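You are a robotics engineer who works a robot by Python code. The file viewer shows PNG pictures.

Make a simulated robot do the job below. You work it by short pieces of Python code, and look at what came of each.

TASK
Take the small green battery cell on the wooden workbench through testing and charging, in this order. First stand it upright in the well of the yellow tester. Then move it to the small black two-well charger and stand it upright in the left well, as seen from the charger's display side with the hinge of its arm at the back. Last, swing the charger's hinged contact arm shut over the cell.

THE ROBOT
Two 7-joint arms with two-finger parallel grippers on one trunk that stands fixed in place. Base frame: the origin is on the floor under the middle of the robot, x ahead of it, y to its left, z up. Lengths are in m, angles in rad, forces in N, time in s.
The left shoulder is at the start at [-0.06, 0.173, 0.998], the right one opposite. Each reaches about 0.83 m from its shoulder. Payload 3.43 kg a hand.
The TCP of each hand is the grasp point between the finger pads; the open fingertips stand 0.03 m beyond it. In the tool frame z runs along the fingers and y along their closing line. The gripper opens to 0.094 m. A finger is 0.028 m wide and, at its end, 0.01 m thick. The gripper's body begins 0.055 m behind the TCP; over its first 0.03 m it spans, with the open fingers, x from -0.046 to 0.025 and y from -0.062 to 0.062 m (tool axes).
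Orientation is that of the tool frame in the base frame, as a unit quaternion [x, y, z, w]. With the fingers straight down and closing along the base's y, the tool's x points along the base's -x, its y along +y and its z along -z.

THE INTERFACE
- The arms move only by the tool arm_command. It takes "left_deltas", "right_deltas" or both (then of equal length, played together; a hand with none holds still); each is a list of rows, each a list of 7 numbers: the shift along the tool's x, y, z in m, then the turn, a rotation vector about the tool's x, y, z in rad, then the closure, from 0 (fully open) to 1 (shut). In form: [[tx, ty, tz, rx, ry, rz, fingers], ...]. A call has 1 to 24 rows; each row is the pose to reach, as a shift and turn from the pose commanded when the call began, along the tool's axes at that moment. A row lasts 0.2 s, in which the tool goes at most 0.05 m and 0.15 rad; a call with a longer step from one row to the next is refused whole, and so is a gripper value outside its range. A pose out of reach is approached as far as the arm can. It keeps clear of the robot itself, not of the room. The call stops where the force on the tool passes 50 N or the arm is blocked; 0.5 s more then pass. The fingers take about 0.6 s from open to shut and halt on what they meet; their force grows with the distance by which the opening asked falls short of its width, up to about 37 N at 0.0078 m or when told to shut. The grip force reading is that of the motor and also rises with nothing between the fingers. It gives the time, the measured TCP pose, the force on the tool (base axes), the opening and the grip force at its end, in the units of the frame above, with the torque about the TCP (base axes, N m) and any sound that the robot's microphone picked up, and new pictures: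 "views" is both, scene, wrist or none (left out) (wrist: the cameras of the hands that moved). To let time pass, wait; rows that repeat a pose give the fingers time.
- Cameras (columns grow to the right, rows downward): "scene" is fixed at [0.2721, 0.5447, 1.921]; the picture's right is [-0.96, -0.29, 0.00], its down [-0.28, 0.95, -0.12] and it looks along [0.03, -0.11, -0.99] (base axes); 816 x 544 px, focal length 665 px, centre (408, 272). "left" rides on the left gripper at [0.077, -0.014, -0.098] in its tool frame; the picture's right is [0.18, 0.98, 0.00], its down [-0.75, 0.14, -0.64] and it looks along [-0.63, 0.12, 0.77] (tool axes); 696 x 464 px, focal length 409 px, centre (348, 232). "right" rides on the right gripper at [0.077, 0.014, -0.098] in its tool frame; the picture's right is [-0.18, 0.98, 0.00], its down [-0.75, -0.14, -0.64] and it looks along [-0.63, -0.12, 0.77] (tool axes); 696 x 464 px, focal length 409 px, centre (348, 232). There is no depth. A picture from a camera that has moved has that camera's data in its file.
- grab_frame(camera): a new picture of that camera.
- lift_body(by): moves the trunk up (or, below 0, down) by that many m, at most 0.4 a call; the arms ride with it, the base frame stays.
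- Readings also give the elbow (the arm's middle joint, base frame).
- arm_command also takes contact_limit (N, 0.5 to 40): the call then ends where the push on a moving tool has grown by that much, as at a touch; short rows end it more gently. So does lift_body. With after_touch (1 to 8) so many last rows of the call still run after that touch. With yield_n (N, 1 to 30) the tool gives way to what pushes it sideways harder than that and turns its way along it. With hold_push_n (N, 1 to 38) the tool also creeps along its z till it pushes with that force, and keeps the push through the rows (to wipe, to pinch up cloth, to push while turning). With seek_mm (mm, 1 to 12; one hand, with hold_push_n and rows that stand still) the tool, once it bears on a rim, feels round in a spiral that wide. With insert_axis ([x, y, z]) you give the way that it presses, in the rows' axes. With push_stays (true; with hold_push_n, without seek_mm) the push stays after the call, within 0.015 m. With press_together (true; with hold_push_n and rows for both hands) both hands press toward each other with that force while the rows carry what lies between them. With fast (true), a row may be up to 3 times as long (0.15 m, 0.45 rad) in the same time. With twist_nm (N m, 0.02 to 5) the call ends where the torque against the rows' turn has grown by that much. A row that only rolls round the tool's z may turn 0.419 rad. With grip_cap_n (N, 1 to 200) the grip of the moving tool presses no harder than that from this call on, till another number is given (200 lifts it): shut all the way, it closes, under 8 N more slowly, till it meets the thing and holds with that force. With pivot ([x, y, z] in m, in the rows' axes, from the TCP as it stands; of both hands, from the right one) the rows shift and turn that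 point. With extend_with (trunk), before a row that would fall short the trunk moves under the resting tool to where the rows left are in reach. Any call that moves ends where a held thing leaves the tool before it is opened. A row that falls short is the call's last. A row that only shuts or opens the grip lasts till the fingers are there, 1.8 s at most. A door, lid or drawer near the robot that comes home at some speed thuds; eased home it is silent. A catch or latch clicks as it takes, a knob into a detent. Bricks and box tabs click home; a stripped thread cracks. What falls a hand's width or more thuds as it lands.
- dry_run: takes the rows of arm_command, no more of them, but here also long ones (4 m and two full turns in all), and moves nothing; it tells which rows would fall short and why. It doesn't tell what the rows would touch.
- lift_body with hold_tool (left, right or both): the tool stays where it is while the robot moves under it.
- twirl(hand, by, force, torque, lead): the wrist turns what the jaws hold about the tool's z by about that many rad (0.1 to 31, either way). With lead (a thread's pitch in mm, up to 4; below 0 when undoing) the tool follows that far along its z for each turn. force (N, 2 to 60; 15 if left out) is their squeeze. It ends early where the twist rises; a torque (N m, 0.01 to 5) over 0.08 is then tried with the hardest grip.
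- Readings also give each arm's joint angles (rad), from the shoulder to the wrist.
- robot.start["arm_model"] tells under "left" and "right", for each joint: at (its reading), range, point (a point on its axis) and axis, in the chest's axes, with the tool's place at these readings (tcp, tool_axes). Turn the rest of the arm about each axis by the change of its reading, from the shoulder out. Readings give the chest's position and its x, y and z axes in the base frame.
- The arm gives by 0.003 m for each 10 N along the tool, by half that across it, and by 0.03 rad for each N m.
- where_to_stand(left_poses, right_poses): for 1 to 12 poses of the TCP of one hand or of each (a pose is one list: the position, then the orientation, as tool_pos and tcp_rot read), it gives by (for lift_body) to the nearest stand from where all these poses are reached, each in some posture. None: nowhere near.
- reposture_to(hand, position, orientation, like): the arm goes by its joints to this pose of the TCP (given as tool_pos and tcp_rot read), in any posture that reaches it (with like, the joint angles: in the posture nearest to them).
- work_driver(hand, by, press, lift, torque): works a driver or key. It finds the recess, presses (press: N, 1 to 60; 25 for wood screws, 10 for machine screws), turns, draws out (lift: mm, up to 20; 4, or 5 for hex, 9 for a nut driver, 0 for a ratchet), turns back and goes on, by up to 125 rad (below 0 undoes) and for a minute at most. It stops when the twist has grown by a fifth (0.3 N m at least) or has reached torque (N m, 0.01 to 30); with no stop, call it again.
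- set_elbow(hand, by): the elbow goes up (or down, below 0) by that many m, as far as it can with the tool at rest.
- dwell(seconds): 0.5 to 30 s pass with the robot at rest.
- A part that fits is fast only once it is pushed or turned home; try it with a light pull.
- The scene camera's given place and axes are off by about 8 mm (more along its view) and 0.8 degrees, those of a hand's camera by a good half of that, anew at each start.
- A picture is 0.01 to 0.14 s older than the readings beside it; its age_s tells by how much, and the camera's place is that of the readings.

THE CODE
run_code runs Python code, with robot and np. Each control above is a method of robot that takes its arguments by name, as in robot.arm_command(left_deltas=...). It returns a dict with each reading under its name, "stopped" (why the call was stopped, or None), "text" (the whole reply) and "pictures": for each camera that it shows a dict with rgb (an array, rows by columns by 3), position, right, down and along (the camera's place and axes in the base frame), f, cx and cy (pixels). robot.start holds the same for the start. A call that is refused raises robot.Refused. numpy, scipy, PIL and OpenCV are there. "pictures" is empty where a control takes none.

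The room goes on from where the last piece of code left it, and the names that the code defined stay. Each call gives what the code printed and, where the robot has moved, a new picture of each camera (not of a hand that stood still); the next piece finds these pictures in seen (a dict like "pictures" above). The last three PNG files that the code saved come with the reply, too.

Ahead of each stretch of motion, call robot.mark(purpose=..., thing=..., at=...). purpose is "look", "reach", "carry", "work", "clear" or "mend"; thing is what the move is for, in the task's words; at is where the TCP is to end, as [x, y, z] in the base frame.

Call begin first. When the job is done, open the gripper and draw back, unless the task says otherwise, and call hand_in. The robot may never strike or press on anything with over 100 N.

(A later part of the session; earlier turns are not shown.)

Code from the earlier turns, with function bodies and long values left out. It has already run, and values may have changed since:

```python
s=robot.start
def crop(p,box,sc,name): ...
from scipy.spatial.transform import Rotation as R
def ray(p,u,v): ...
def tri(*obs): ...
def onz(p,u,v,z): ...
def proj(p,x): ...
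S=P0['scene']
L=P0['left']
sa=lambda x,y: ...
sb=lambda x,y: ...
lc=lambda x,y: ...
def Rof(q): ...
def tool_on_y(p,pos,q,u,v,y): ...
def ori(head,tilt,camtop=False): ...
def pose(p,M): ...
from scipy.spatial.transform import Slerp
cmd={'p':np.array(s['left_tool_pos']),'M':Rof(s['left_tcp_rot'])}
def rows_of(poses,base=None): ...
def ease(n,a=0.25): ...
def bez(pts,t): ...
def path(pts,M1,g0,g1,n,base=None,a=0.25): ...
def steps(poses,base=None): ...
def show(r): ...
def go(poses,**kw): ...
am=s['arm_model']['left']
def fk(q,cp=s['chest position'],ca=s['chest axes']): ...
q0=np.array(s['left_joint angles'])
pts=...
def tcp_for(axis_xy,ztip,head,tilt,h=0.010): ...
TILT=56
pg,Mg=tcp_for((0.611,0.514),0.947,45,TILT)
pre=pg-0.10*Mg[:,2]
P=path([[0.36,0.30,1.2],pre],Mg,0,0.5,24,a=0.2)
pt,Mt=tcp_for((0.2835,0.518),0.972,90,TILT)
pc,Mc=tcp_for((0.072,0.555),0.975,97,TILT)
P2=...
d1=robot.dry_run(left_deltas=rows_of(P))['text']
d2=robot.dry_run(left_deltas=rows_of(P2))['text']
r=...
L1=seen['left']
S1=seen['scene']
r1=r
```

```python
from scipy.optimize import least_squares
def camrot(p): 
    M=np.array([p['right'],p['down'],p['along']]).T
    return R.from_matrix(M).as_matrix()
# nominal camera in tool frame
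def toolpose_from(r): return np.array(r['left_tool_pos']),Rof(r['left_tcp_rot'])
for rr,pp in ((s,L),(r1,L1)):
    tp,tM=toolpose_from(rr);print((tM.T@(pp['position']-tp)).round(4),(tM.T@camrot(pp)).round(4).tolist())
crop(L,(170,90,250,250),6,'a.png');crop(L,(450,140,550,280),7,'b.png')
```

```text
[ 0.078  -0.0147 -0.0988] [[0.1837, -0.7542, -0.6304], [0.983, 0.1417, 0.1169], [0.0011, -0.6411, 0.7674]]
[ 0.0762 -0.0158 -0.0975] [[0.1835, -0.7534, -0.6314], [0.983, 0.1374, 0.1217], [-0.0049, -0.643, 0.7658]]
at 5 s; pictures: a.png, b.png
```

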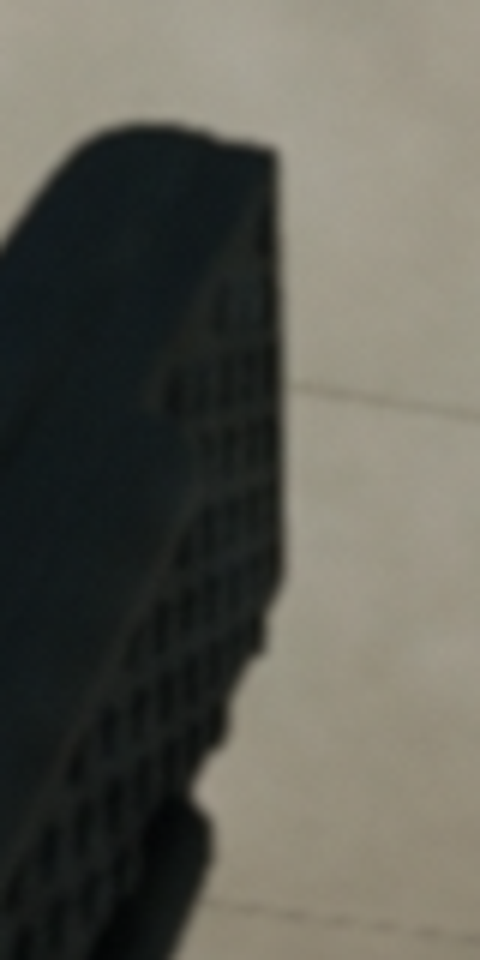

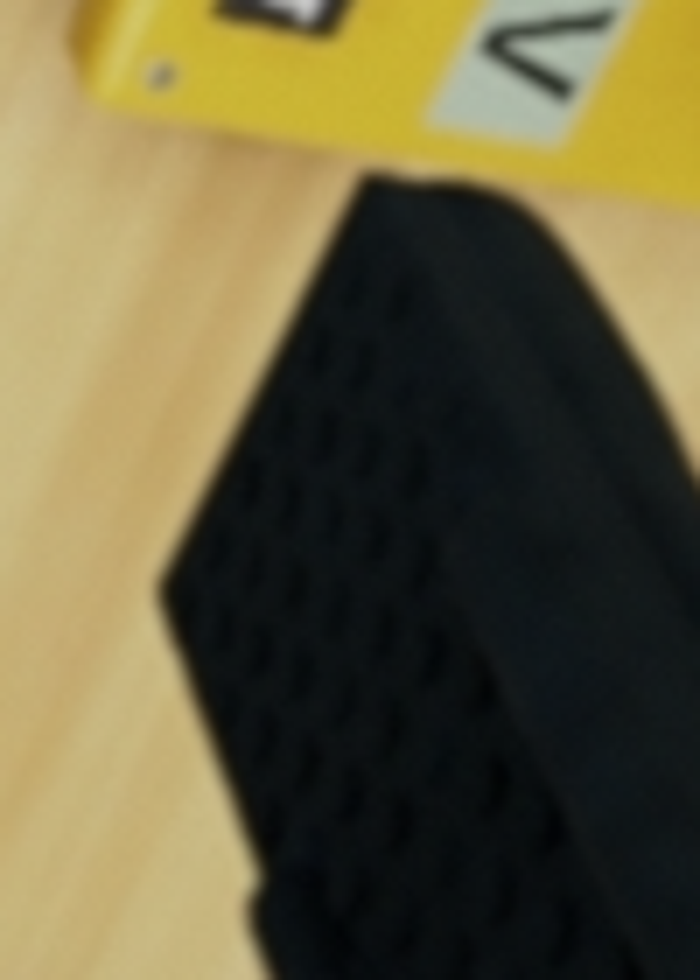

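```python
CN=np.array([0.077,-0.0145,-0.098])
CM=R.from_matrix(np.array([[0.1836,-0.754,-0.631],[0.983,0.140,0.119],[0.0,-0.642,0.767]])).as_matrix()
views={}   # name -> dict(pic, r)
def addview(n,pic,r): views[n]=dict(pic=pic,r=r,op=r['left_opening'])
addview('L0',L,s);addview('L1',L1,r1)
obs=[]  # (view, point, u, v, sigma)
def A(view,pt,uv,sg=0.7): obs.append((view,pt,uv[0],uv[1],sg))
for n,a,b in [('ctop',sb(706,299),lc(147,988)),('cbot',sb(772,330),lc(130,925)),('ts1',sa(224,96),lc(158,453)),('ts2',sa(376,142),lc(223,305)),('tcon',sa(184,484),lc(654,568)),('cs1',sa(589,470),lc(659,22))]:
    A('S',n,a[1:],0.7);A('L0',n,b[1:],0.9)
A('L1','ctop',(300+443/9,50+255/9),0.5);A('L1','cbot',(300+332/9,50+690/9),0.7)
# finger tip corners: (view, side, upper?, u, v)
fobs=[('L0',-1,1,170+277/6,90+148/6),('L0',-1,-1,170+286/6,90+575/6),('L0',1,1,450+366/7,140+173/7),('L0',1,-1,450+157/7,140+592/7),
      ('L1',-1,1,291,128.1),('L1',1,1,437,153.4),('L1',1,-1,220+775/4,110+425/4)]
sfobs=[('L1',1,1,170+250/6,130+532/6),('L1',-1,1,170+338/6,130+722/6)]
def pj(pos,M,f,cx,cy,x):
    d=M.T@(x-pos);return np.array([cx+f*d[0]/d[2],cy+f*d[1]/d[2]])
init={'ctop':[0.611,0.514,0.955],'cbot':[0.611,0.514,0.91]}
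def BA(extra=None,verbose=True,sp=0.0006,sr=0.002):
    names=sorted({o[1] for o in obs});vn=list(views)
    x0=[np.zeros(12),np.array([0.013,0.028,0.0]),np.zeros(6*len(vn))]
    for n in names:
        if n not in init:
            init[n]=tri(*[((S if o[0]=='S' else views[o[0]]['pic']),o[2],o[3]) for o in obs if o[1]==n])[0]
        x0.append(np.array(init[n],float))
    x0=np.concatenate(x0);k=15+6*len(vn)
    def unpack(x):
        hc=CN+x[:3];hM=CM@R.from_rotvec(x[3:6]).as_matrix()
        cams={'S':(S['position']+x[6:9],camrot(S)@R.from_rotvec(x[9:12]).as_matrix(),S['f'],S['cx'],S['cy'])};tools={}
        for i,n in enumerate(vn):
            pic=views[n]['pic'];tM=camrot(pic)@CM.T;tp=pic['position']-tM@CN
            tp2,tM2=toolpose_from(views[n]['r'])
            tp=(tp+tp2)/2+x[15+6*i:18+6*i];tM=R.from_rotvec(x[18+6*i:21+6*i]).as_matrix()@R.from_matrix([tM,tM2]).mean().as_matrix()
            tools[n]=(tp,tM);cams[n]=(tp+tM@hc,tM@hM,pic['f'],pic['cx'],pic['cy'])
        return hc,hM,cams,tools,{n:x[k+3*i:k+3*i+3] for i,n in enumerate(names)}
    def res(x,det=False):
        hc,hM,cams,tools,X=unpack(x);e=[];D=[]
        for v,n,u,w,sg in obs:
            d=pj(*cams[v],X[n])-[u,w];e+=list(d/sg);D.append((v,n,d.round(1).tolist()))
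        fw,fz,fd=x[12:15]
        for v,sd,up,u,w in fobs:
            d=pj(hc,hM,L['f'],348,232,np.array([up*fw,sd*(views[v]['op']/2+fd),fz]))-[u,w];e+=list(d/1.0);D.append((v,'f%d%d'%(sd,up),d.round(1).tolist()))
        for v,sd,up,u,w in sfobs:
            d=pj(*cams['S'],tools[v][0]+tools[v][1]@np.array([up*fw,sd*(views[v]['op']/2+fd),fz]))-[u,w];e+=list(d/1.0);D.append((v,'Sf',d.round(1).tolist()))
        e+=list(x[:3]/0.003)+list(x[3:6]/0.006)+list(x[6:9]/0.006)+list(x[9:12]/0.01)
        e+=[(fw-0.0135)/0.001,(fz-0.029)/0.002,fd/0.002]
        for i in range(len(vn)): e+=list(x[15+6*i:18+6*i]/sp)+list(x[18+6*i:21+6*i]/sr)
        if extra: e+=extra(X,tools)
        return D if det else np.array(e)
    so=least_squares(res,x0,x_scale=0.001)
    hc,hM,cams,tools,X=unpack(so.x)
    cov=np.linalg.inv(so.jac.T@so.jac);sd=np.sqrt(np.diag(cov))
    if verbose:
        print('cost',so.cost.round(1),'hand',so.x[:6].round(4),'scene',so.x[6:12].round(4),'finger',so.x[12:15].round(4))
        for i,n in enumerate(names): print(n,X[n].round(4),(sd[k+3*i:k+3*i+3]*1000).round(1))
        print([d for d in res(so.x,True) if max(map(abs,d[2]))>0.9])
    return dict(hc=hc,hM=hM,cams=cams,tools=tools,X=X,x=so.x)
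ex=lambda X,T:list((X['ctop'][:2]-X['cbot'][:2])/0.0002)
B=BA(ex)
c=B['cams']['L1'];print('diam',27.6*(c[1].T@(B['X']['ctop']-c[0]))[2]/408.8)
```

```text
cost 5.9 hand [-0.0028 -0.0031  0.0034 -0.0011  0.0032 -0.0019] scene [-0.0019  0.0006  0.0017  0.      0.0062 -0.006 ] finger [0.0134 0.0267 0.0008]
cbot [0.6038 0.5122 0.9138] [2.  1.7 3.3]
cs1 [0.1401 0.4989 0.939 ] [1.3 2.7 4.6]
ctop [0.6038 0.5122 0.9606] [2.  1.7 2.8]
tcon [0.28   0.547  1.0202] [1.4 2.2 3.2]
ts1 [0.3092 0.4048 0.9378] [1.5 1.7 4.1]
ts2 [0.2496 0.405  0.9376] [1.4 1.9 4.4]
[('L0', 'ctop', [0.5, 1.0])]
diam 0.013715842243775702
at 5 s; pictures: none, as the robot has not moved
```

```python
pg,Mg=tcp_for((0.605,0.5125),0.950,45,TILT)
P=path([pg-0.035*Mg[:,2]],Mg,0.5,0.6,6,a=0.35)
print(steps(P))
r2=go(P)
```

```text
(np.float64(0.0151), 0.0)
{'stopped': None, 'time': 7.4, 'left_tool_pos': [0.572, 0.4814, 0.9856], 'left_tcp_rot': [0.817, 0.339, 0.432, -0.178], 'left_force': [1.0, 0.0, 0.2], 'left_ft_torque': [-0.02, -0.01, 0.02], 'left_opening': 0.0378, 'left_gripper_force': 0.1, 'left_joint angles': [0.712, 0.723, 0.906, 1.175, -1.878, 0.925, -1.796], 'left_elbow': [0.1543, 0.3716, 1.1377], "left joints allow a turn about the tool's z of": [1.222, -5.236], 'chest position': [-0.0896, 0.0003, 1.0023]}
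err mm [-2.  -0.1 -0.7] rot [-0.0053  0.0024  0.0001]
at 7 s; pictures: scene, left
```

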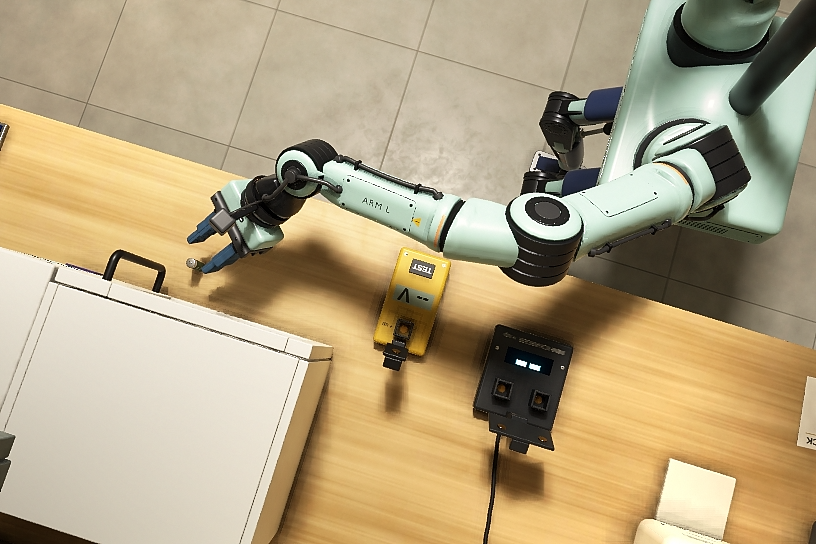

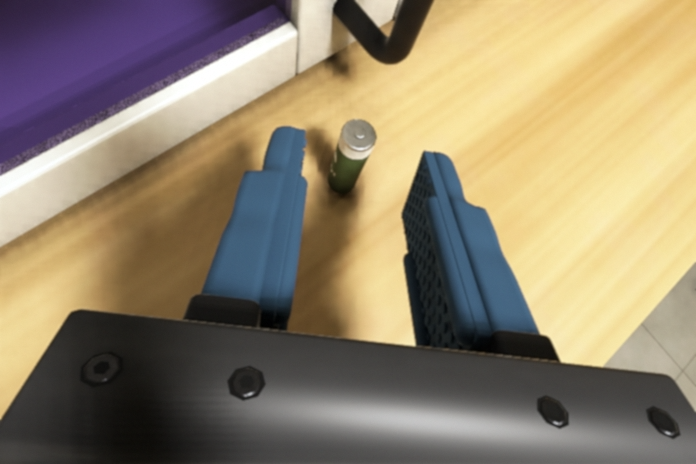

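```python
L2=seen['left'];S2=seen['scene']
crop(L2,(310,105,410,205),9,'a.png')
crop(L2,(250,100,470,270),5,'b.png')
crop(S2,(170,200,270,300),9,'c.png')
```

```text
at 7 s; pictures: a.png, b.png, c.png
```

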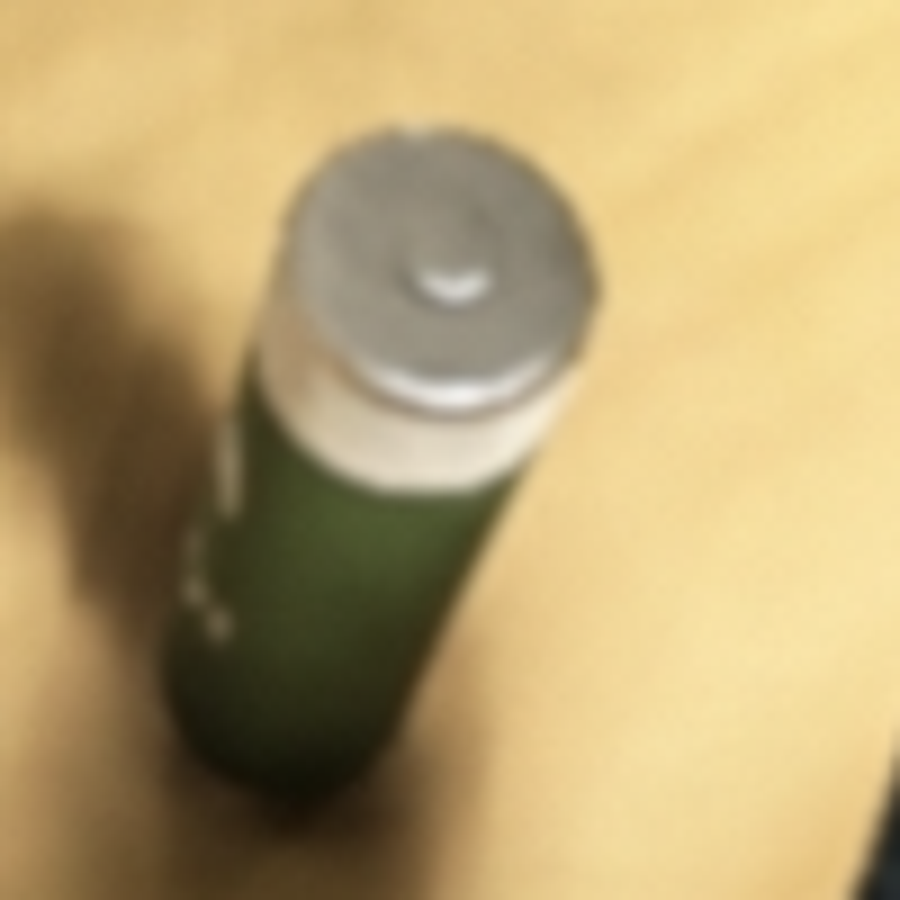

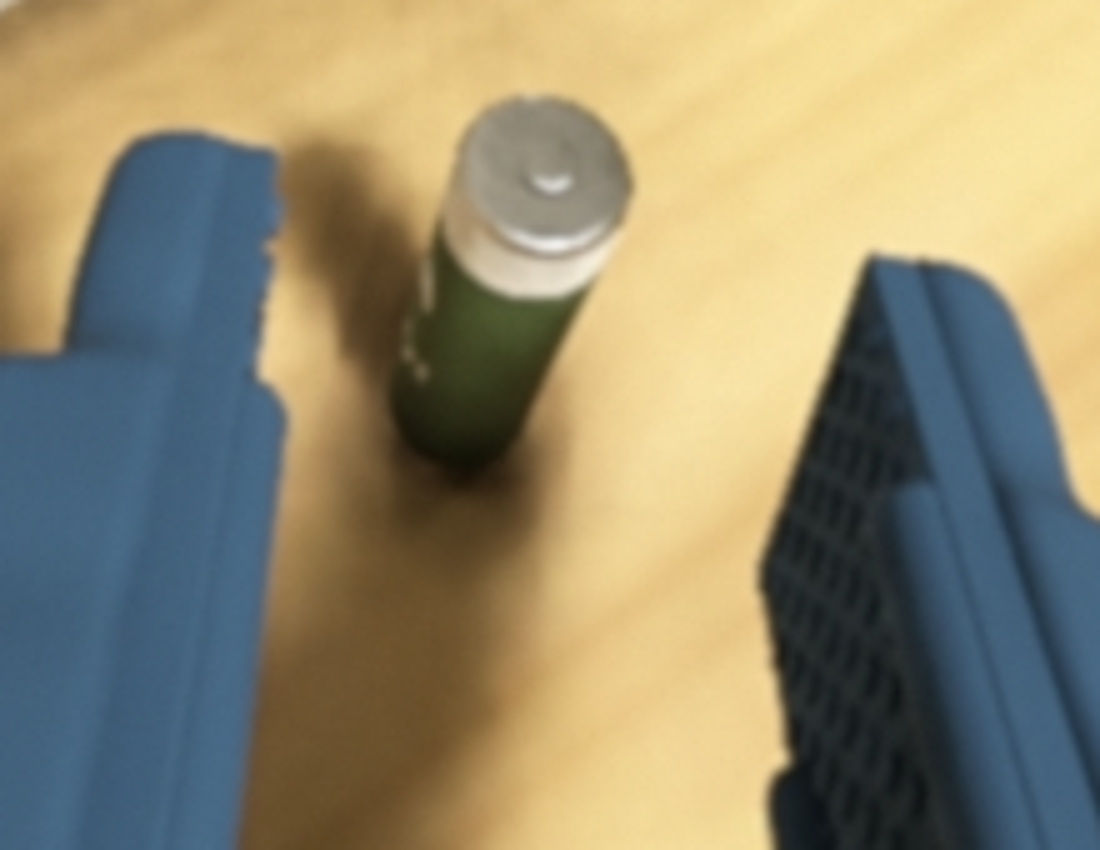

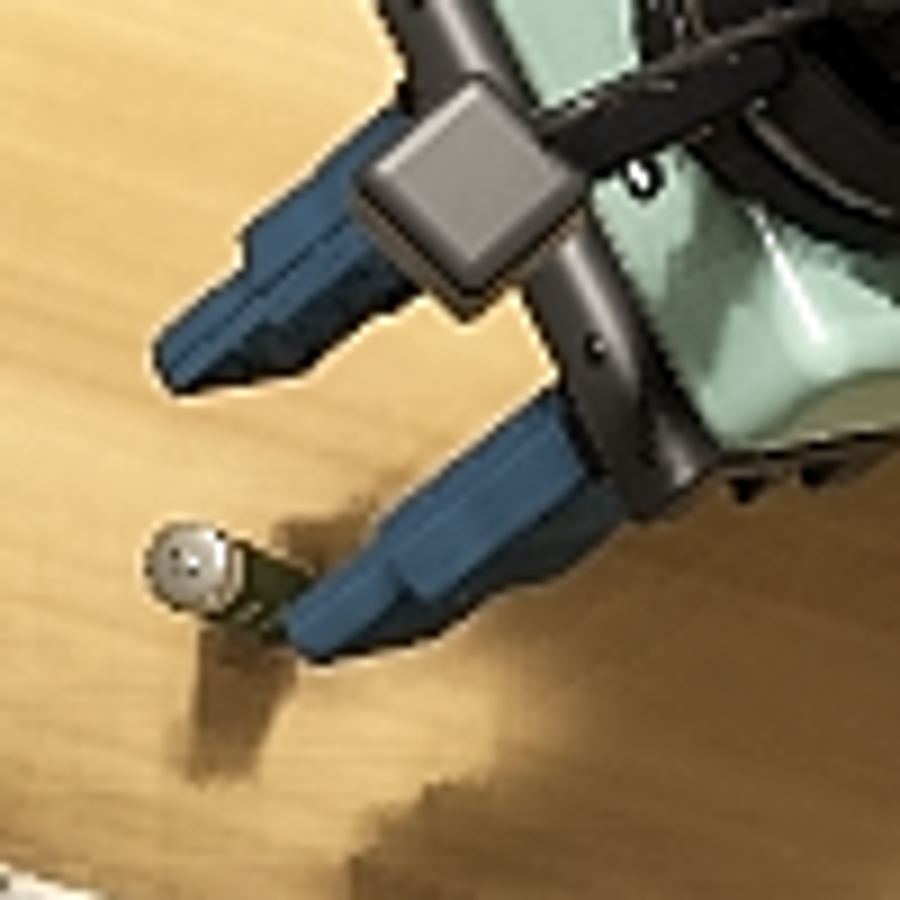

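```python
addview('L2',L2,r2)
A('L2','ctop',(310+443/9,105+266/9),0.5);A('L2','cbot',(310+285/9,105+680/9),1.0)
fobs+=[('L2',-1,1,250+276/5,100+151/5),('L2',1,1,250+870/5,100+254/5),('L2',1,-1,250+758/5,100+580/5)]
sfobs+=[('L2',1,1,170+176/9,200+394/9),('L2',-1,1,170+283/9,200+622/9)]
B=BA(ex)
for v,w in (('L1',27.6),('L2',35.0)):
    c=B['cams'][v];print('diam',w*(c[1].T@(B['X']['ctop']-c[0]))[2]/408.8)
for v in views: print(v,B['tools'][v][0].round(4),views[v]['r']['left_tool_pos'])
tp,tM=B['tools']['L2'];print('cell top in tool',(tM.T@(B['X']['ctop']-tp)).round(4))
crop(L,(550,120,680,220),8,'a.png');crop(S,(375,305,425,380),12,'b.png');crop(S,(480,365,565,460),10,'c.png')
```

```text
cost 8.1 hand [-0.0026 -0.0031  0.0033 -0.0013  0.003  -0.0025] scene [-0.0017  0.0008  0.0019  0.0003  0.0066 -0.0066] finger [0.0136 0.0267 0.0009]
cbot [0.6034 0.5121 0.914 ] [1.7 1.4 3. ]
cs1 [0.1399 0.4987 0.939 ] [1.2 2.6 4.5]
ctop [0.6034 0.5121 0.9608] [1.7 1.4 2.5]
tcon [0.2797 0.547  1.0201] [1.4 2.1 3.1]
ts1 [0.309  0.4047 0.9378] [1.5 1.6 3.9]
ts2 [0.2494 0.4049 0.9376] [1.4 1.8 4.2]
[('L0', 'ctop', [0.5, 1.0]), ('L0', 'cbot', [-0.2, -1.0]), ('L2', 'f1-1', [0.1, -1.5])]
diam 0.013705015691507581
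diam 0.013523277820795607
L0 [0.1821 0.236  1.2647] [0.1826, 0.2361, 1.2643]
L1 [0.5399 0.4443 1.0193] [0.5405, 0.4442, 1.02]
L2 [0.5721 0.4814 0.986 ] [0.572, 0.4814, 0.9856]
cell top in tool [0.0039 0.0005 0.0505]
at 7 s; pictures: a.png, b.png, c.png
```

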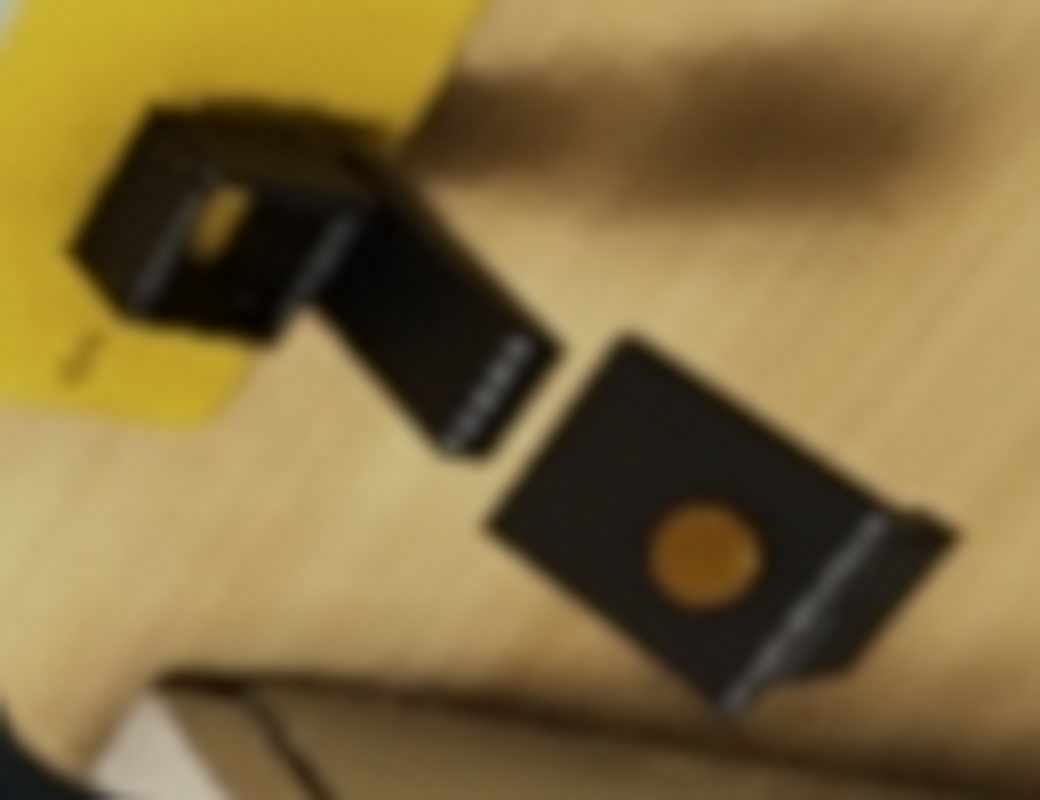

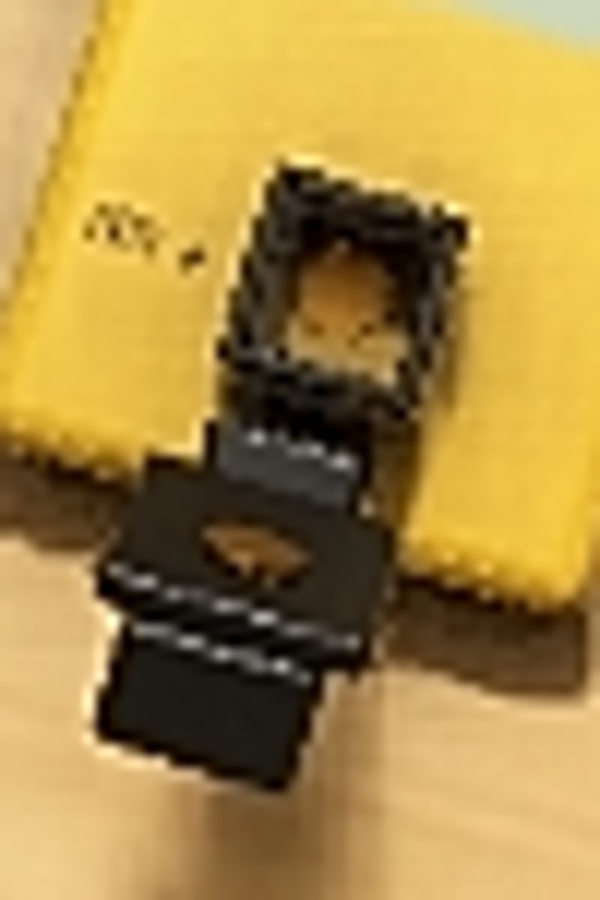

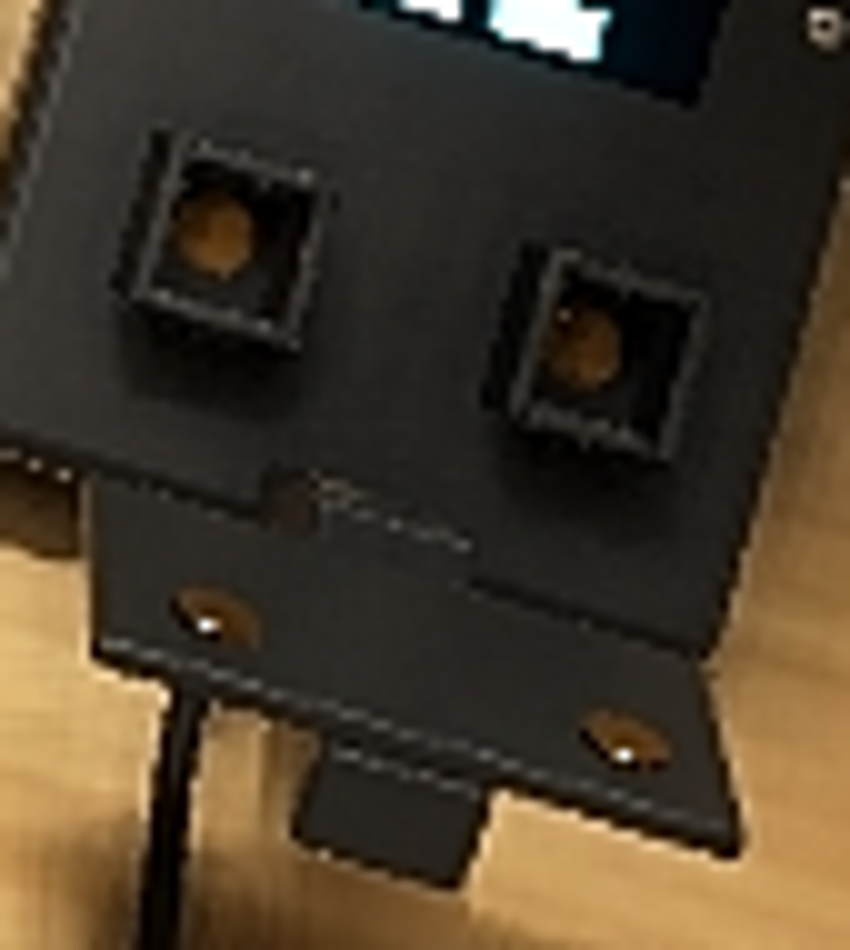

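```python
def cray(c,u,v):
    d=c[1]@np.array([(u-c[3])/c[2],(v-c[4])/c[2],1]);return c[0],d/np.linalg.norm(d)
def conz(c,u,v,z):
    o,d=cray(c,u,v);return (o+d*(z-o[2])/d[2]).round(4)
def conax(c,u,v,ax,val):
    o,d=cray(c,u,v);return (o+d*(val-o[ax])/d[ax]).round(4)
def ctri(*ob):
    A_=np.zeros((3,3));b=np.zeros(3);rs=[]
    for c,u,v in ob:
        o,d=cray(c,u,v);M=np.eye(3)-np.outer(d,d);A_+=M;b+=M@o;rs.append((o,M))
    x=np.linalg.solve(A_,b);return x.round(4),[round(float(np.linalg.norm(M@(x-o))),4) for o,M in rs]
cS=B['cams']['S'];c0=B['cams']['L0']
l=lambda x,y:(c0,550+x/8,120+y/8); sq=lambda x,y:(cS,375+x/12,305+y/12); sc=lambda x,y:(cS,480+x/10,365+y/10)
print('base FR',conz(*l(66,252),0.937),'base FL',conz(*l(152,103),0.937))
print('top FR',ctri(l(122,315),sq(275,165)),'top BR',ctri(l(275,350),sq(218,362)))
print('post FR',ctri(l(440,452),sq(222,425)),'post BR',ctri(l(482,462),sq(210,470)),'post BL',ctri(l(566,350),sq(357,510)))
print('plate low R',ctri(l(483,524),sq(150,455)),'plate top R',ctri(l(722,712),sq(100,565)),'tab',ctri(l(962,538),sq(285,793)))
for z in (0.957,):
  print([conz(*sc(x,y),z).tolist() for x,y in [(555,245),(712,292),(672,465),(508,415)]])
print('post',[conz(*sc(x,y),0.995).tolist() for x,y in [(315,490),(475,540)]])
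print('plate',[conz(*sc(x,y),1.04).tolist() for x,y in [(95,645),(742,840),(295,840),(458,890)]])
```

```text
base FR [0.2917 0.5028 0.937 ] base FL [0.2678 0.5026 0.937 ]
top FR (array([0.2911, 0.502 , 0.9568]), [0.0005, 0.0005]) top BR (array([0.2914, 0.5263, 0.9572]), [0.0002, 0.0002])
post FR (array([0.2881, 0.5338, 0.987 ]), [0.0001, 0.0001]) post BR (array([0.2878, 0.5392, 0.9883]), [0.0001, 0.0001]) post BL (array([0.27  , 0.5387, 0.9893]), [0.0001, 0.0001])
plate low R (array([0.2944, 0.5399, 0.994 ]), [0.0005, 0.0005]) plate top R (array([0.2952, 0.5533, 1.0313]), [0.0004, 0.0004]) tab (array([0.2686, 0.5712, 1.0257]), [0.0, 0.0])
[[0.0733, 0.5411, 0.957], [0.0499, 0.5409, 0.957], [0.0489, 0.566, 0.957], [0.0732, 0.5661, 0.957]]
post [[0.1036, 0.5827, 0.995], [0.0808, 0.5828, 0.995]]
plate [[0.1337, 0.6083, 1.04], [0.0465, 0.6077, 1.04], [0.102, 0.6246, 1.04], [0.08, 0.6245, 1.04]]
at 7 s; pictures: none, as the robot has not moved
```

```python
pg=cmd['p']+Mg@np.array([0.0005,0.0004,0.035])
robot.mark(purpose='reach',thing='green battery cell',at=[float(a) for a in pg])
r3=go(path([pg],Mg,0.6,0.66,5,a=0.4),views='wrist')
L3=r3['pictures']['left']
crop(L3,(270,110,470,270),5,'a.png')
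r4=go([(pg,Mg,1.0)],grip_cap_n=25,views='wrist')
L4=r4['pictures']['left']
crop(L4,(270,110,470,270),5,'b.png')
```

```text
{'stopped': None, 'time': 8.8, 'left_tool_pos': [0.5952, 0.501, 0.9677], 'left_tcp_rot': [0.817, 0.339, 0.432, -0.178], 'left_force': [0.6, -0.1, 0.5], 'left_ft_torque': [0.01, 0.03, 0.02], 'left_opening': 0.0332, 'left_gripper_force': 0.0, 'left_joint angles': [0.658, 0.826, 0.878, 0.995, -1.871, 0.883, -1.894], 'left_elbow': [0.1767, 0.3669, 1.1122], "left joints allow a turn about the tool's z of": [1.047, -5.411], 'chest position': [-0.0896, 0.0003, 1.0023]}
err mm [ 0.2 -0.9  0.5] rot [-0.0053  0.0024  0.0001]
{'stopped': None, 'time': 9.8, 'left_tool_pos': [0.5951, 0.5013, 0.9678], 'left_tcp_rot': [0.817, 0.339, 0.432, -0.177], 'left_force': [0.6, -0.5, 1.1], 'left_mean force': [-0.16, 0.18, 0.34], 'left_ft_torque': [-0.01, 0.04, -0.01], 'left_opening': 0.0132, 'left_gripper_force': 19.2, 'left_joint angles': [0.658, 0.826, 0.878, 0.995, -1.871, 0.881, -1.894], 'left_elbow': [0.1761, 0.3675, 1.1105], "left joints allow a turn about the tool's z of": [1.047, -5.411], 'chest position': [-0.0897, 0.0002, 1.0023]}
err mm [ 0.1 -0.6  0.6] rot [-0.0069  0.0017 -0.0007]
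at 10 s; pictures: scene, left, a.png, b.png
```

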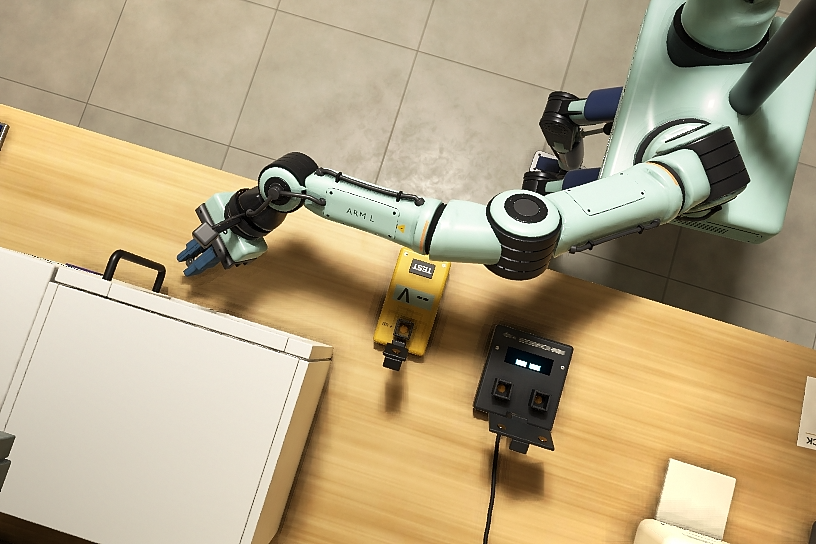

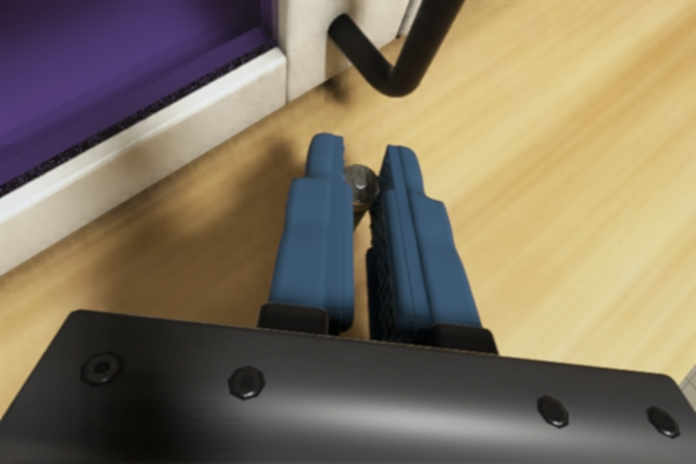

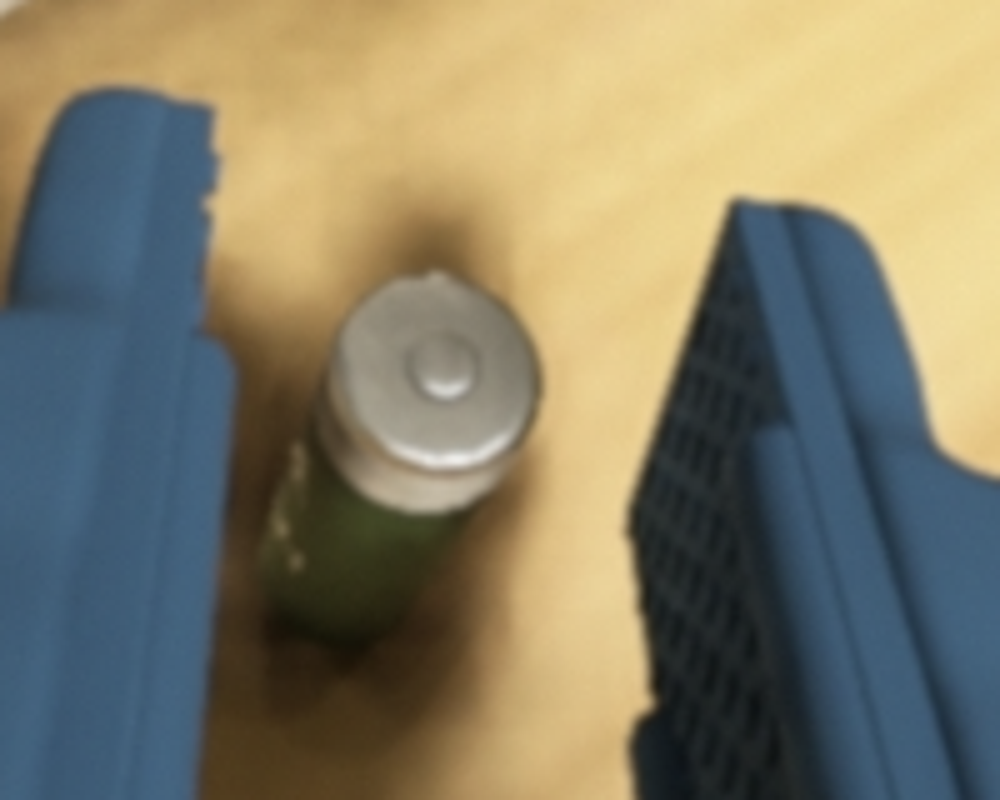

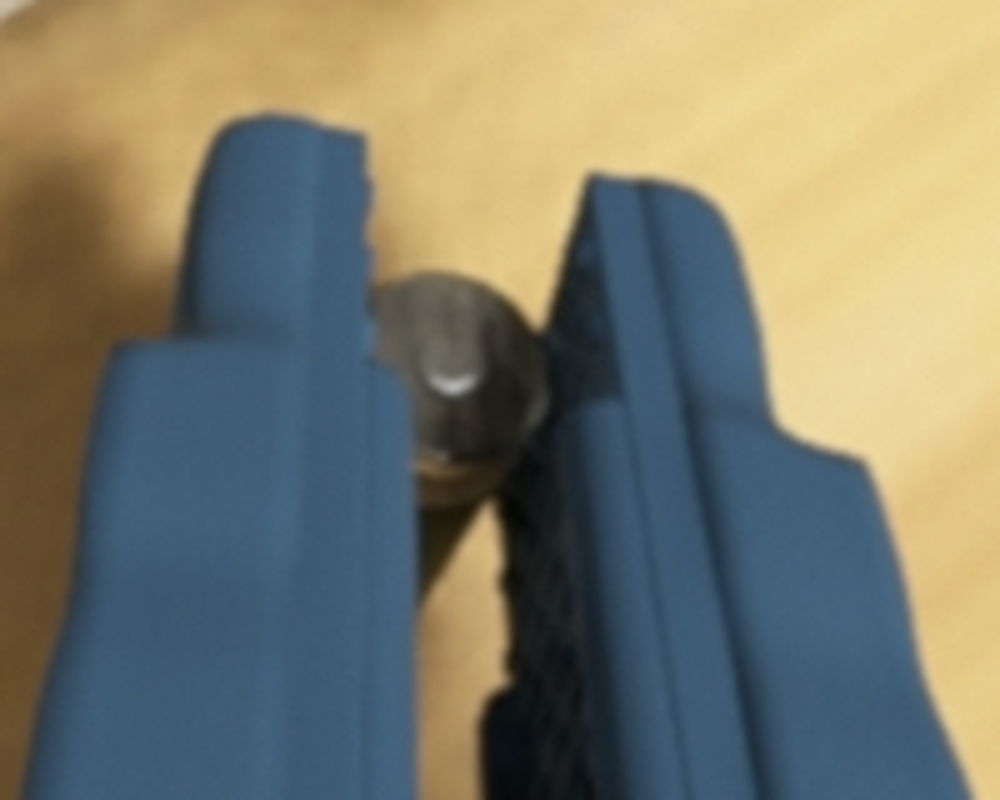

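```python
addview('L3',L3,r3);addview('L4',L4,r4)
A('L3','ctop',(270+437/5,110+372/5),0.5)
fobs+=[('L3',-1,1,270+214/5,110+105/5),('L3',1,1,270+733/5,110+198/5),('L3',1,-1,270+629/5,110+528/5),('L4',-1,1,270+366/5,110+133/5),('L4',1,1,270+590/5,110+173/5)]
B=BA(ex)
hcam=(B['hc'],B['hM'],L['f'],348,232)
tp,tM=B['tools']['L3'];ct=tM.T@(B['X']['ctop']-tp);print('cell top in tool',ct.round(4),'held',conax(hcam,270+449/5,110+372/5,1,0.0))
ct[1]=0
def tcp_cell(xy,z,head):
    M=ori(head,TILT,True);o=M@ct
    return np.array([xy[0]-o[0],xy[1]-o[1],z]),M
p1,M1=tcp_cell((0.345,0.485),1.035,82)
P=path([cmd['p']+[-0.002,-0.002,0.075],[0.46,0.45,1.04],p1],M1,1,1,16,a=0.3)
# keep the heading until the cell is off the bench
sl=Slerp([0,1],R.from_matrix([cmd['M'],M1]));e=ease(16,0.3)
P=[(p,sl(min(1,t**1.5)).as_matrix(),1.0) for (p,_,_),t in zip(P,e)]
print(steps(P),robot.dry_run(left_deltas=rows_of(P))['text'])
pt,Mt=tcp_cell((0.2795,0.5143),0.992,90)
robot.mark(purpose='carry',thing='green battery cell to the well of the yellow tester',at=[float(a) for a in pt])
r5=go(P)
```

```text
cost 10.8 hand [-0.0027 -0.0032  0.0033 -0.0007  0.0033 -0.0024] scene [-0.002   0.0003  0.0026 -0.0005  0.0059 -0.0063] finger [0.0137 0.0268 0.0009]
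cbot [0.6043 0.5126 0.9128] [1.5 1.2 2.7]
cs1 [0.1398 0.4992 0.9384] [1.1 2.5 4.4]
ctop [0.6043 0.5126 0.9598] [1.5 1.2 2.3]
tcon [0.2798 0.5473 1.0197] [1.3 2.  3. ]
ts1 [0.3091 0.405  0.9371] [1.5 1.6 3.8]
ts2 [0.2495 0.4052 0.9369] [1.4 1.8 4.2]
[('L0', 'ctop', [0.5, 1.1]), ('L0', 'cbot', [-0.2, -1.0]), ('L0', 'f1-1', [-0.4, 1.0]), ('L2', 'f1-1', [-0.0, -1.1]), ('L3', 'f1-1', [-0.2, -1.7])]
cell top in tool [ 0.0027 -0.0007  0.0172] held [0.0032 0.     0.0166]
(np.float64(0.0308), 0.0736) every row is in reach
{'stopped': None, 'time': 13.4, 'left_tool_pos': [0.3409, 0.469, 1.0351], 'left_tcp_rot': [0.667, 0.58, 0.353, -0.307], 'left_force': [0.4, -0.6, -0.1], 'left_ft_torque': [0.04, 0.01, 0.01], 'left_opening': 0.0131, 'left_gripper_force': 21.7, 'left_joint angles': [0.969, 0.15, 0.92, 1.862, -1.559, 1.299, -1.141], 'left_elbow': [0.0432, 0.3187, 1.2689], "left joints allow a turn about the tool's z of": [1.745, -4.014], 'chest position': [-0.0897, 0.0003, 1.0021]}
err mm [-1.9 -0.4  0.1] rot [-0.0038  0.0006  0.0003]
at 13 s; pictures: scene, left
```

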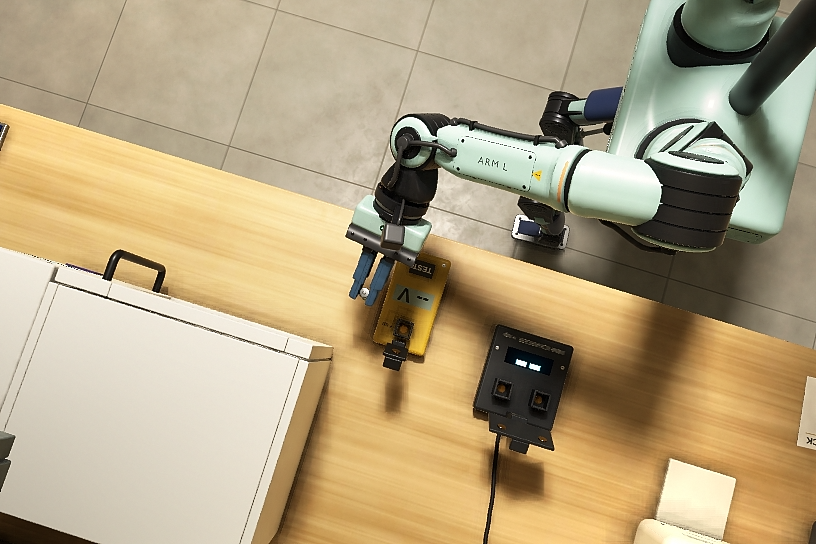

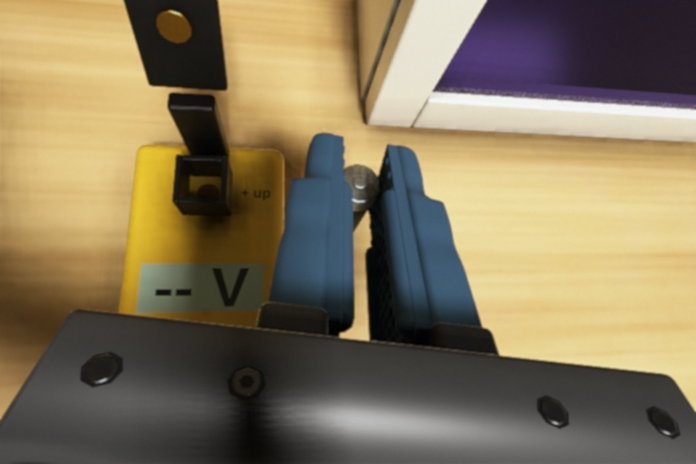

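```python
L5=seen['left'];S5=seen['scene']
def cropg(p,box,sc,name,g=0.55):
    a=(255*(p['rgb']/255.)**g).astype(np.uint8);crop(a,box,sc,name)
cropg(L5,(150,70,260,230),7,'a.png')
crop(L5,(110,0,300,330),4,'b.png')
crop(S5,(335,260,435,380),9,'c.png')
```

```text
at 13 s; pictures: a.png, b.png, c.png
```

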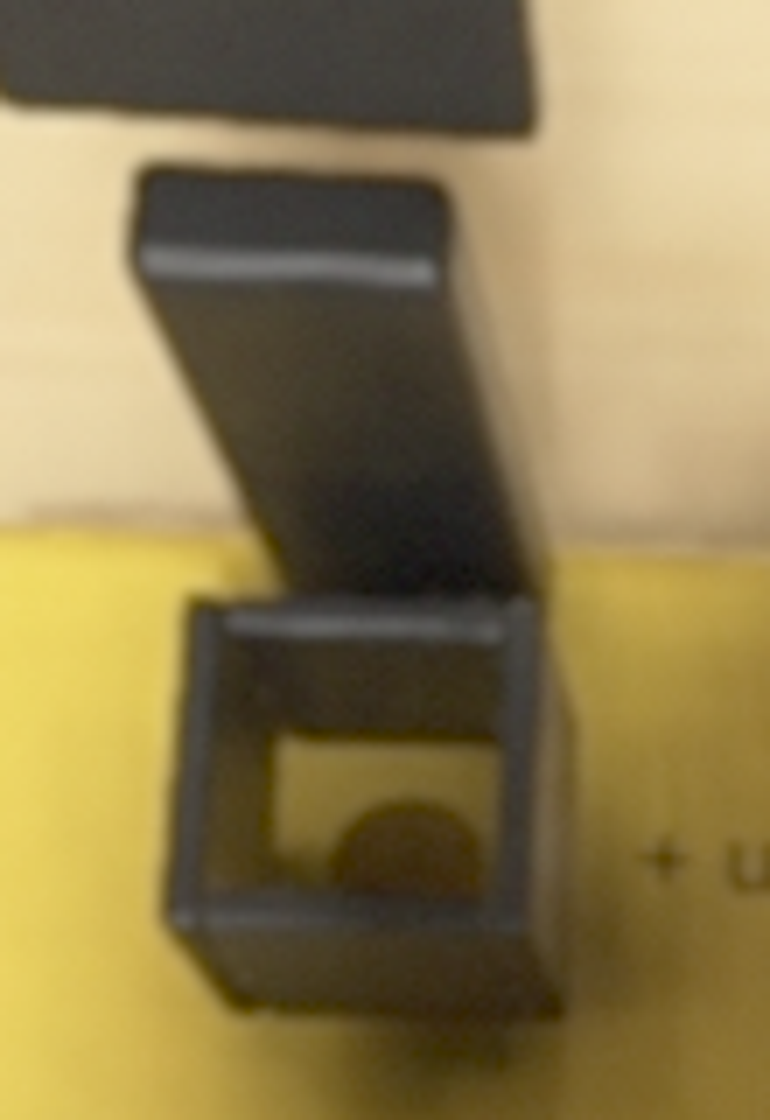

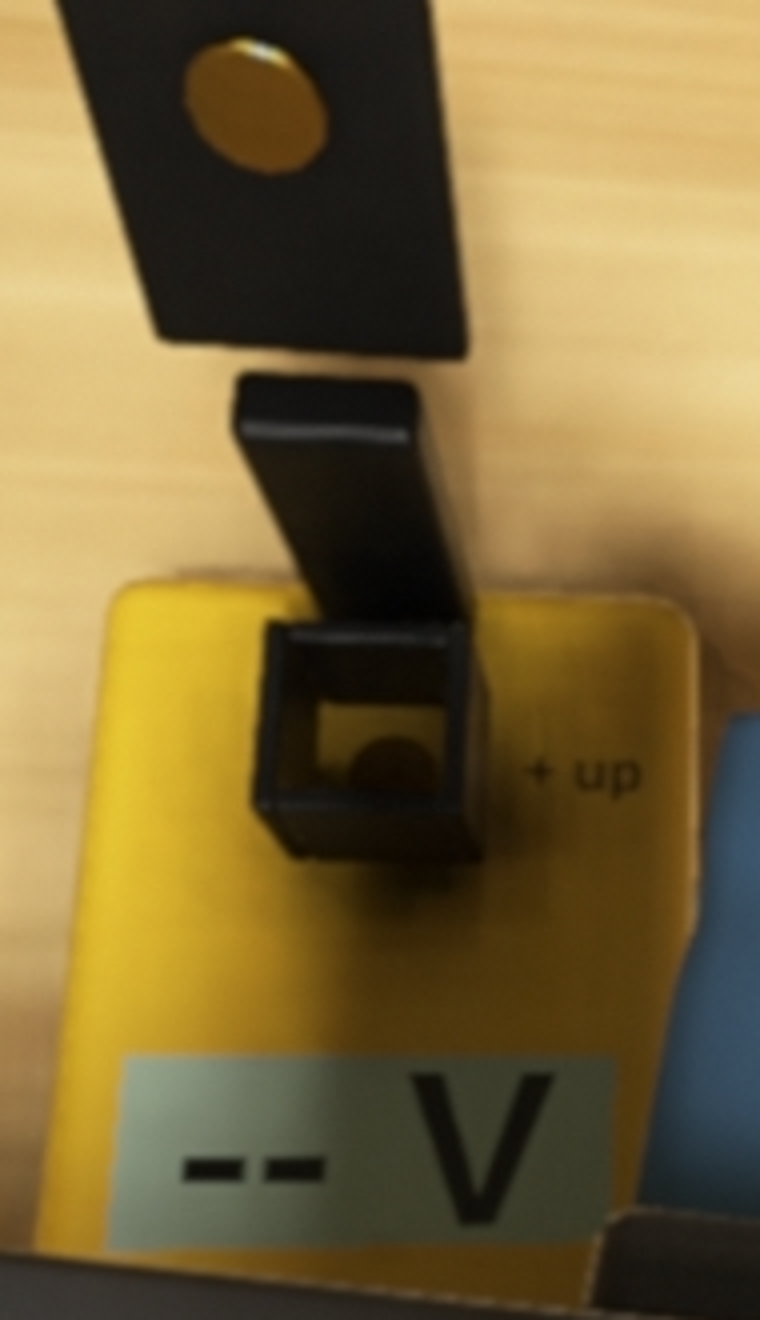

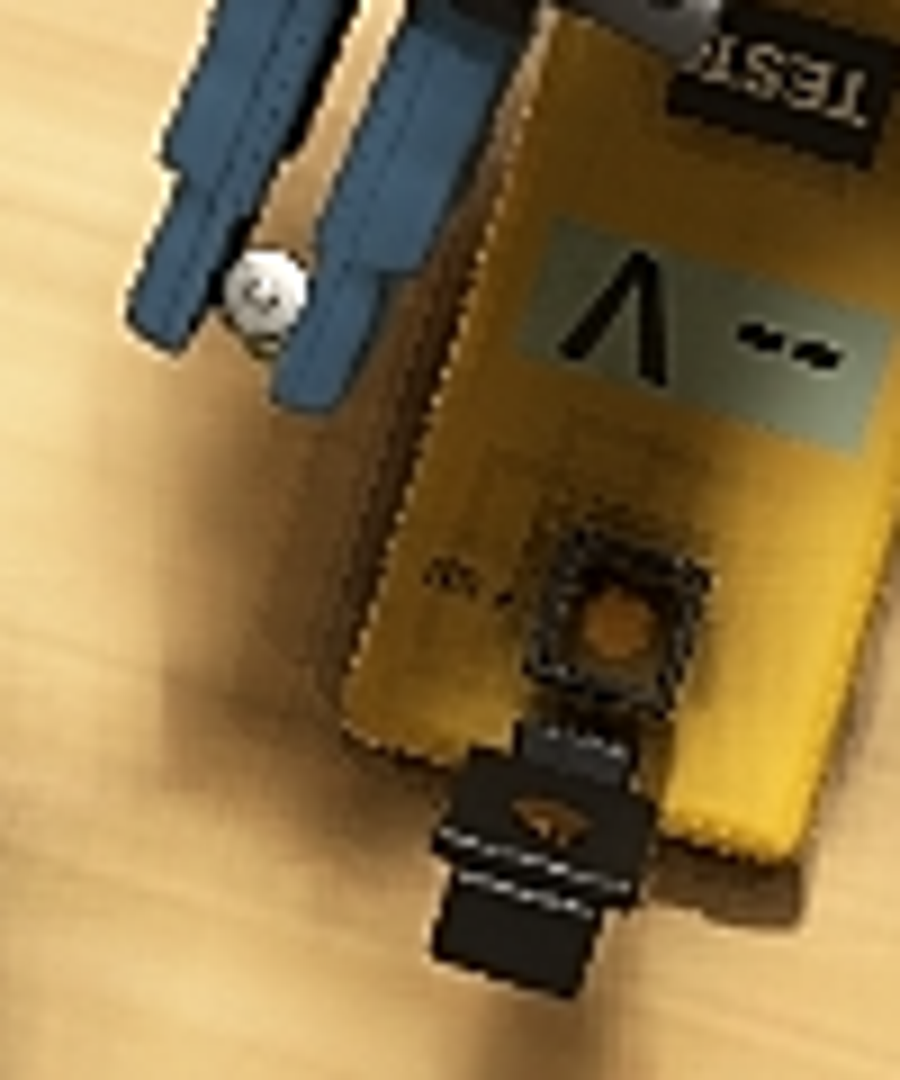

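```python
addview('L5',L5,r5)
a5=lambda x,y:(150+x/7,70+y/7);b5=lambda x,y:(110+x/4,y/4);s5=lambda x,y:(335+x/9,260+y/9);l0=lambda x,y:(550+x/8,120+y/8)
for n,a,b in [('wBL',(188,595),(668,722)),('wBR',(540,600),(522,675)),('wFR',(522,928),(568,520)),('wFL',(163,920),(716,568))]:
    A('L5',n,a5(*a),0.7);A('S',n,s5(*b),0.6)
A('L0','wFR',l0(122,315),0.8);A('L0','wBR',l0(275,350),0.8)
A('L5','tcon',b5(256,108),0.7)
for n,a,b,c in [('dBL',(124,1055),(860,457),(406,339)),('dBR',(618,1055),(516,353),(333,484)),('dFL',(106,1250),(897,320),(347,328))]:
    A('L5',n,b5(*a),0.5);A('S',n,s5(*b),0.5);A('L0',n,lc(*c)[1:],0.6)
for n,a,b,c in [('plR',(470,360),(470,748),(483,524)),('plL',(158,343),(660,805),(628,330))]:
    A('L5',n,b5(*a),0.7);A('S',n,s5(*b),1.0);A('L0',n,l0(*c),0.7)
sfobs+=[('L5',1,1,*s5(176,356)),('L5',-1,1,*s5(270,398))]
A('S','held5',s5(264,293),0.5);A('L5','held5',(270+449/5,110+372/5),0.7)
ex2=lambda X,T:ex(X,T)+[(X[a][2]-X['wBL'][2])/0.0003 for a in('wBR','wFR','wFL')]+[(X[a][2]-X['dBL'][2])/0.0003 for a in('dBR','dFL')]+[(T['L5'][1].T@(X['held5']-T['L5'][0]))[1]/0.0003]
B=BA(ex2)
X=B['X'];wc=np.mean([X[n] for n in('wBL','wBR','wFR','wFL')],0);print('well',wc.round(4))
tp,tM=B['tools']['L5'];print('held',(tM.T@(X['held5']-tp)).round(4),tp.round(4))
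tp,tM=B['tools']['L3'];print('at grasp',(tM.T@(X['ctop']-tp)).round(4),tp.round(4))
```

```text
cost 20.2 hand [-0.0025 -0.0031  0.0037 -0.0013  0.0024 -0.0024] scene [-0.0038 -0.0006  0.0023 -0.0013  0.0036 -0.0059] finger [0.0137 0.0272 0.0009]
cbot [0.6047 0.5129 0.9121] [1.2 1.  2.3]
cs1 [0.1401 0.4995 0.937 ] [0.9 1.7 2.8]
ctop [0.6047 0.513  0.9593] [1.2 1.  1.9]
dBL [0.2495 0.4764 0.9362] [0.7 1.2 1.7]
dBR [0.3097 0.4765 0.9362] [0.6 1.1 1.8]
dFL [0.2497 0.4526 0.9362] [0.6 1.1 1.8]
held5 [0.3437 0.485  1.0282] [0.6 1.1 1.8]
plL [0.2641 0.5405 0.9926] [0.7 1.4 1.7]
plR [0.2951 0.5413 0.9917] [0.7 1.5 1.8]
tcon [0.2797 0.5472 1.0195] [0.7 1.4 1.5]
ts1 [0.3096 0.4052 0.936 ] [1.1 1.3 2.8]
ts2 [0.2498 0.4054 0.9357] [1.  1.3 2.9]
wBL [0.2675 0.5267 0.9567] [0.7 1.3 1.7]
wBR [0.2915 0.527  0.9567] [0.7 1.3 1.7]
wFL [0.2676 0.5024 0.9567] [0.7 1.2 1.7]
wFR [0.2912 0.5022 0.9568] [0.7 1.2 1.7]
[('L0', 'ctop', [0.8, 1.0]), ('L0', 'cbot', [0.1, -1.1]), ('L0', 'wBR', [1.0, -0.1]), ('L0', 'f1-1', [-0.4, 1.0]), ('L2', 'f1-1', [0.0, -1.1]), ('L3', 'f1-1', [-0.1, -1.7])]
well [0.2795 0.5146 0.9567]
held [0.0029 0.0001 0.0176] [0.3414 0.469  1.0357]
at grasp [ 0.0025 -0.0006  0.0179] [0.5937 0.5011 0.9673]
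at 13 s; pictures: none, as the robot has not moved
```

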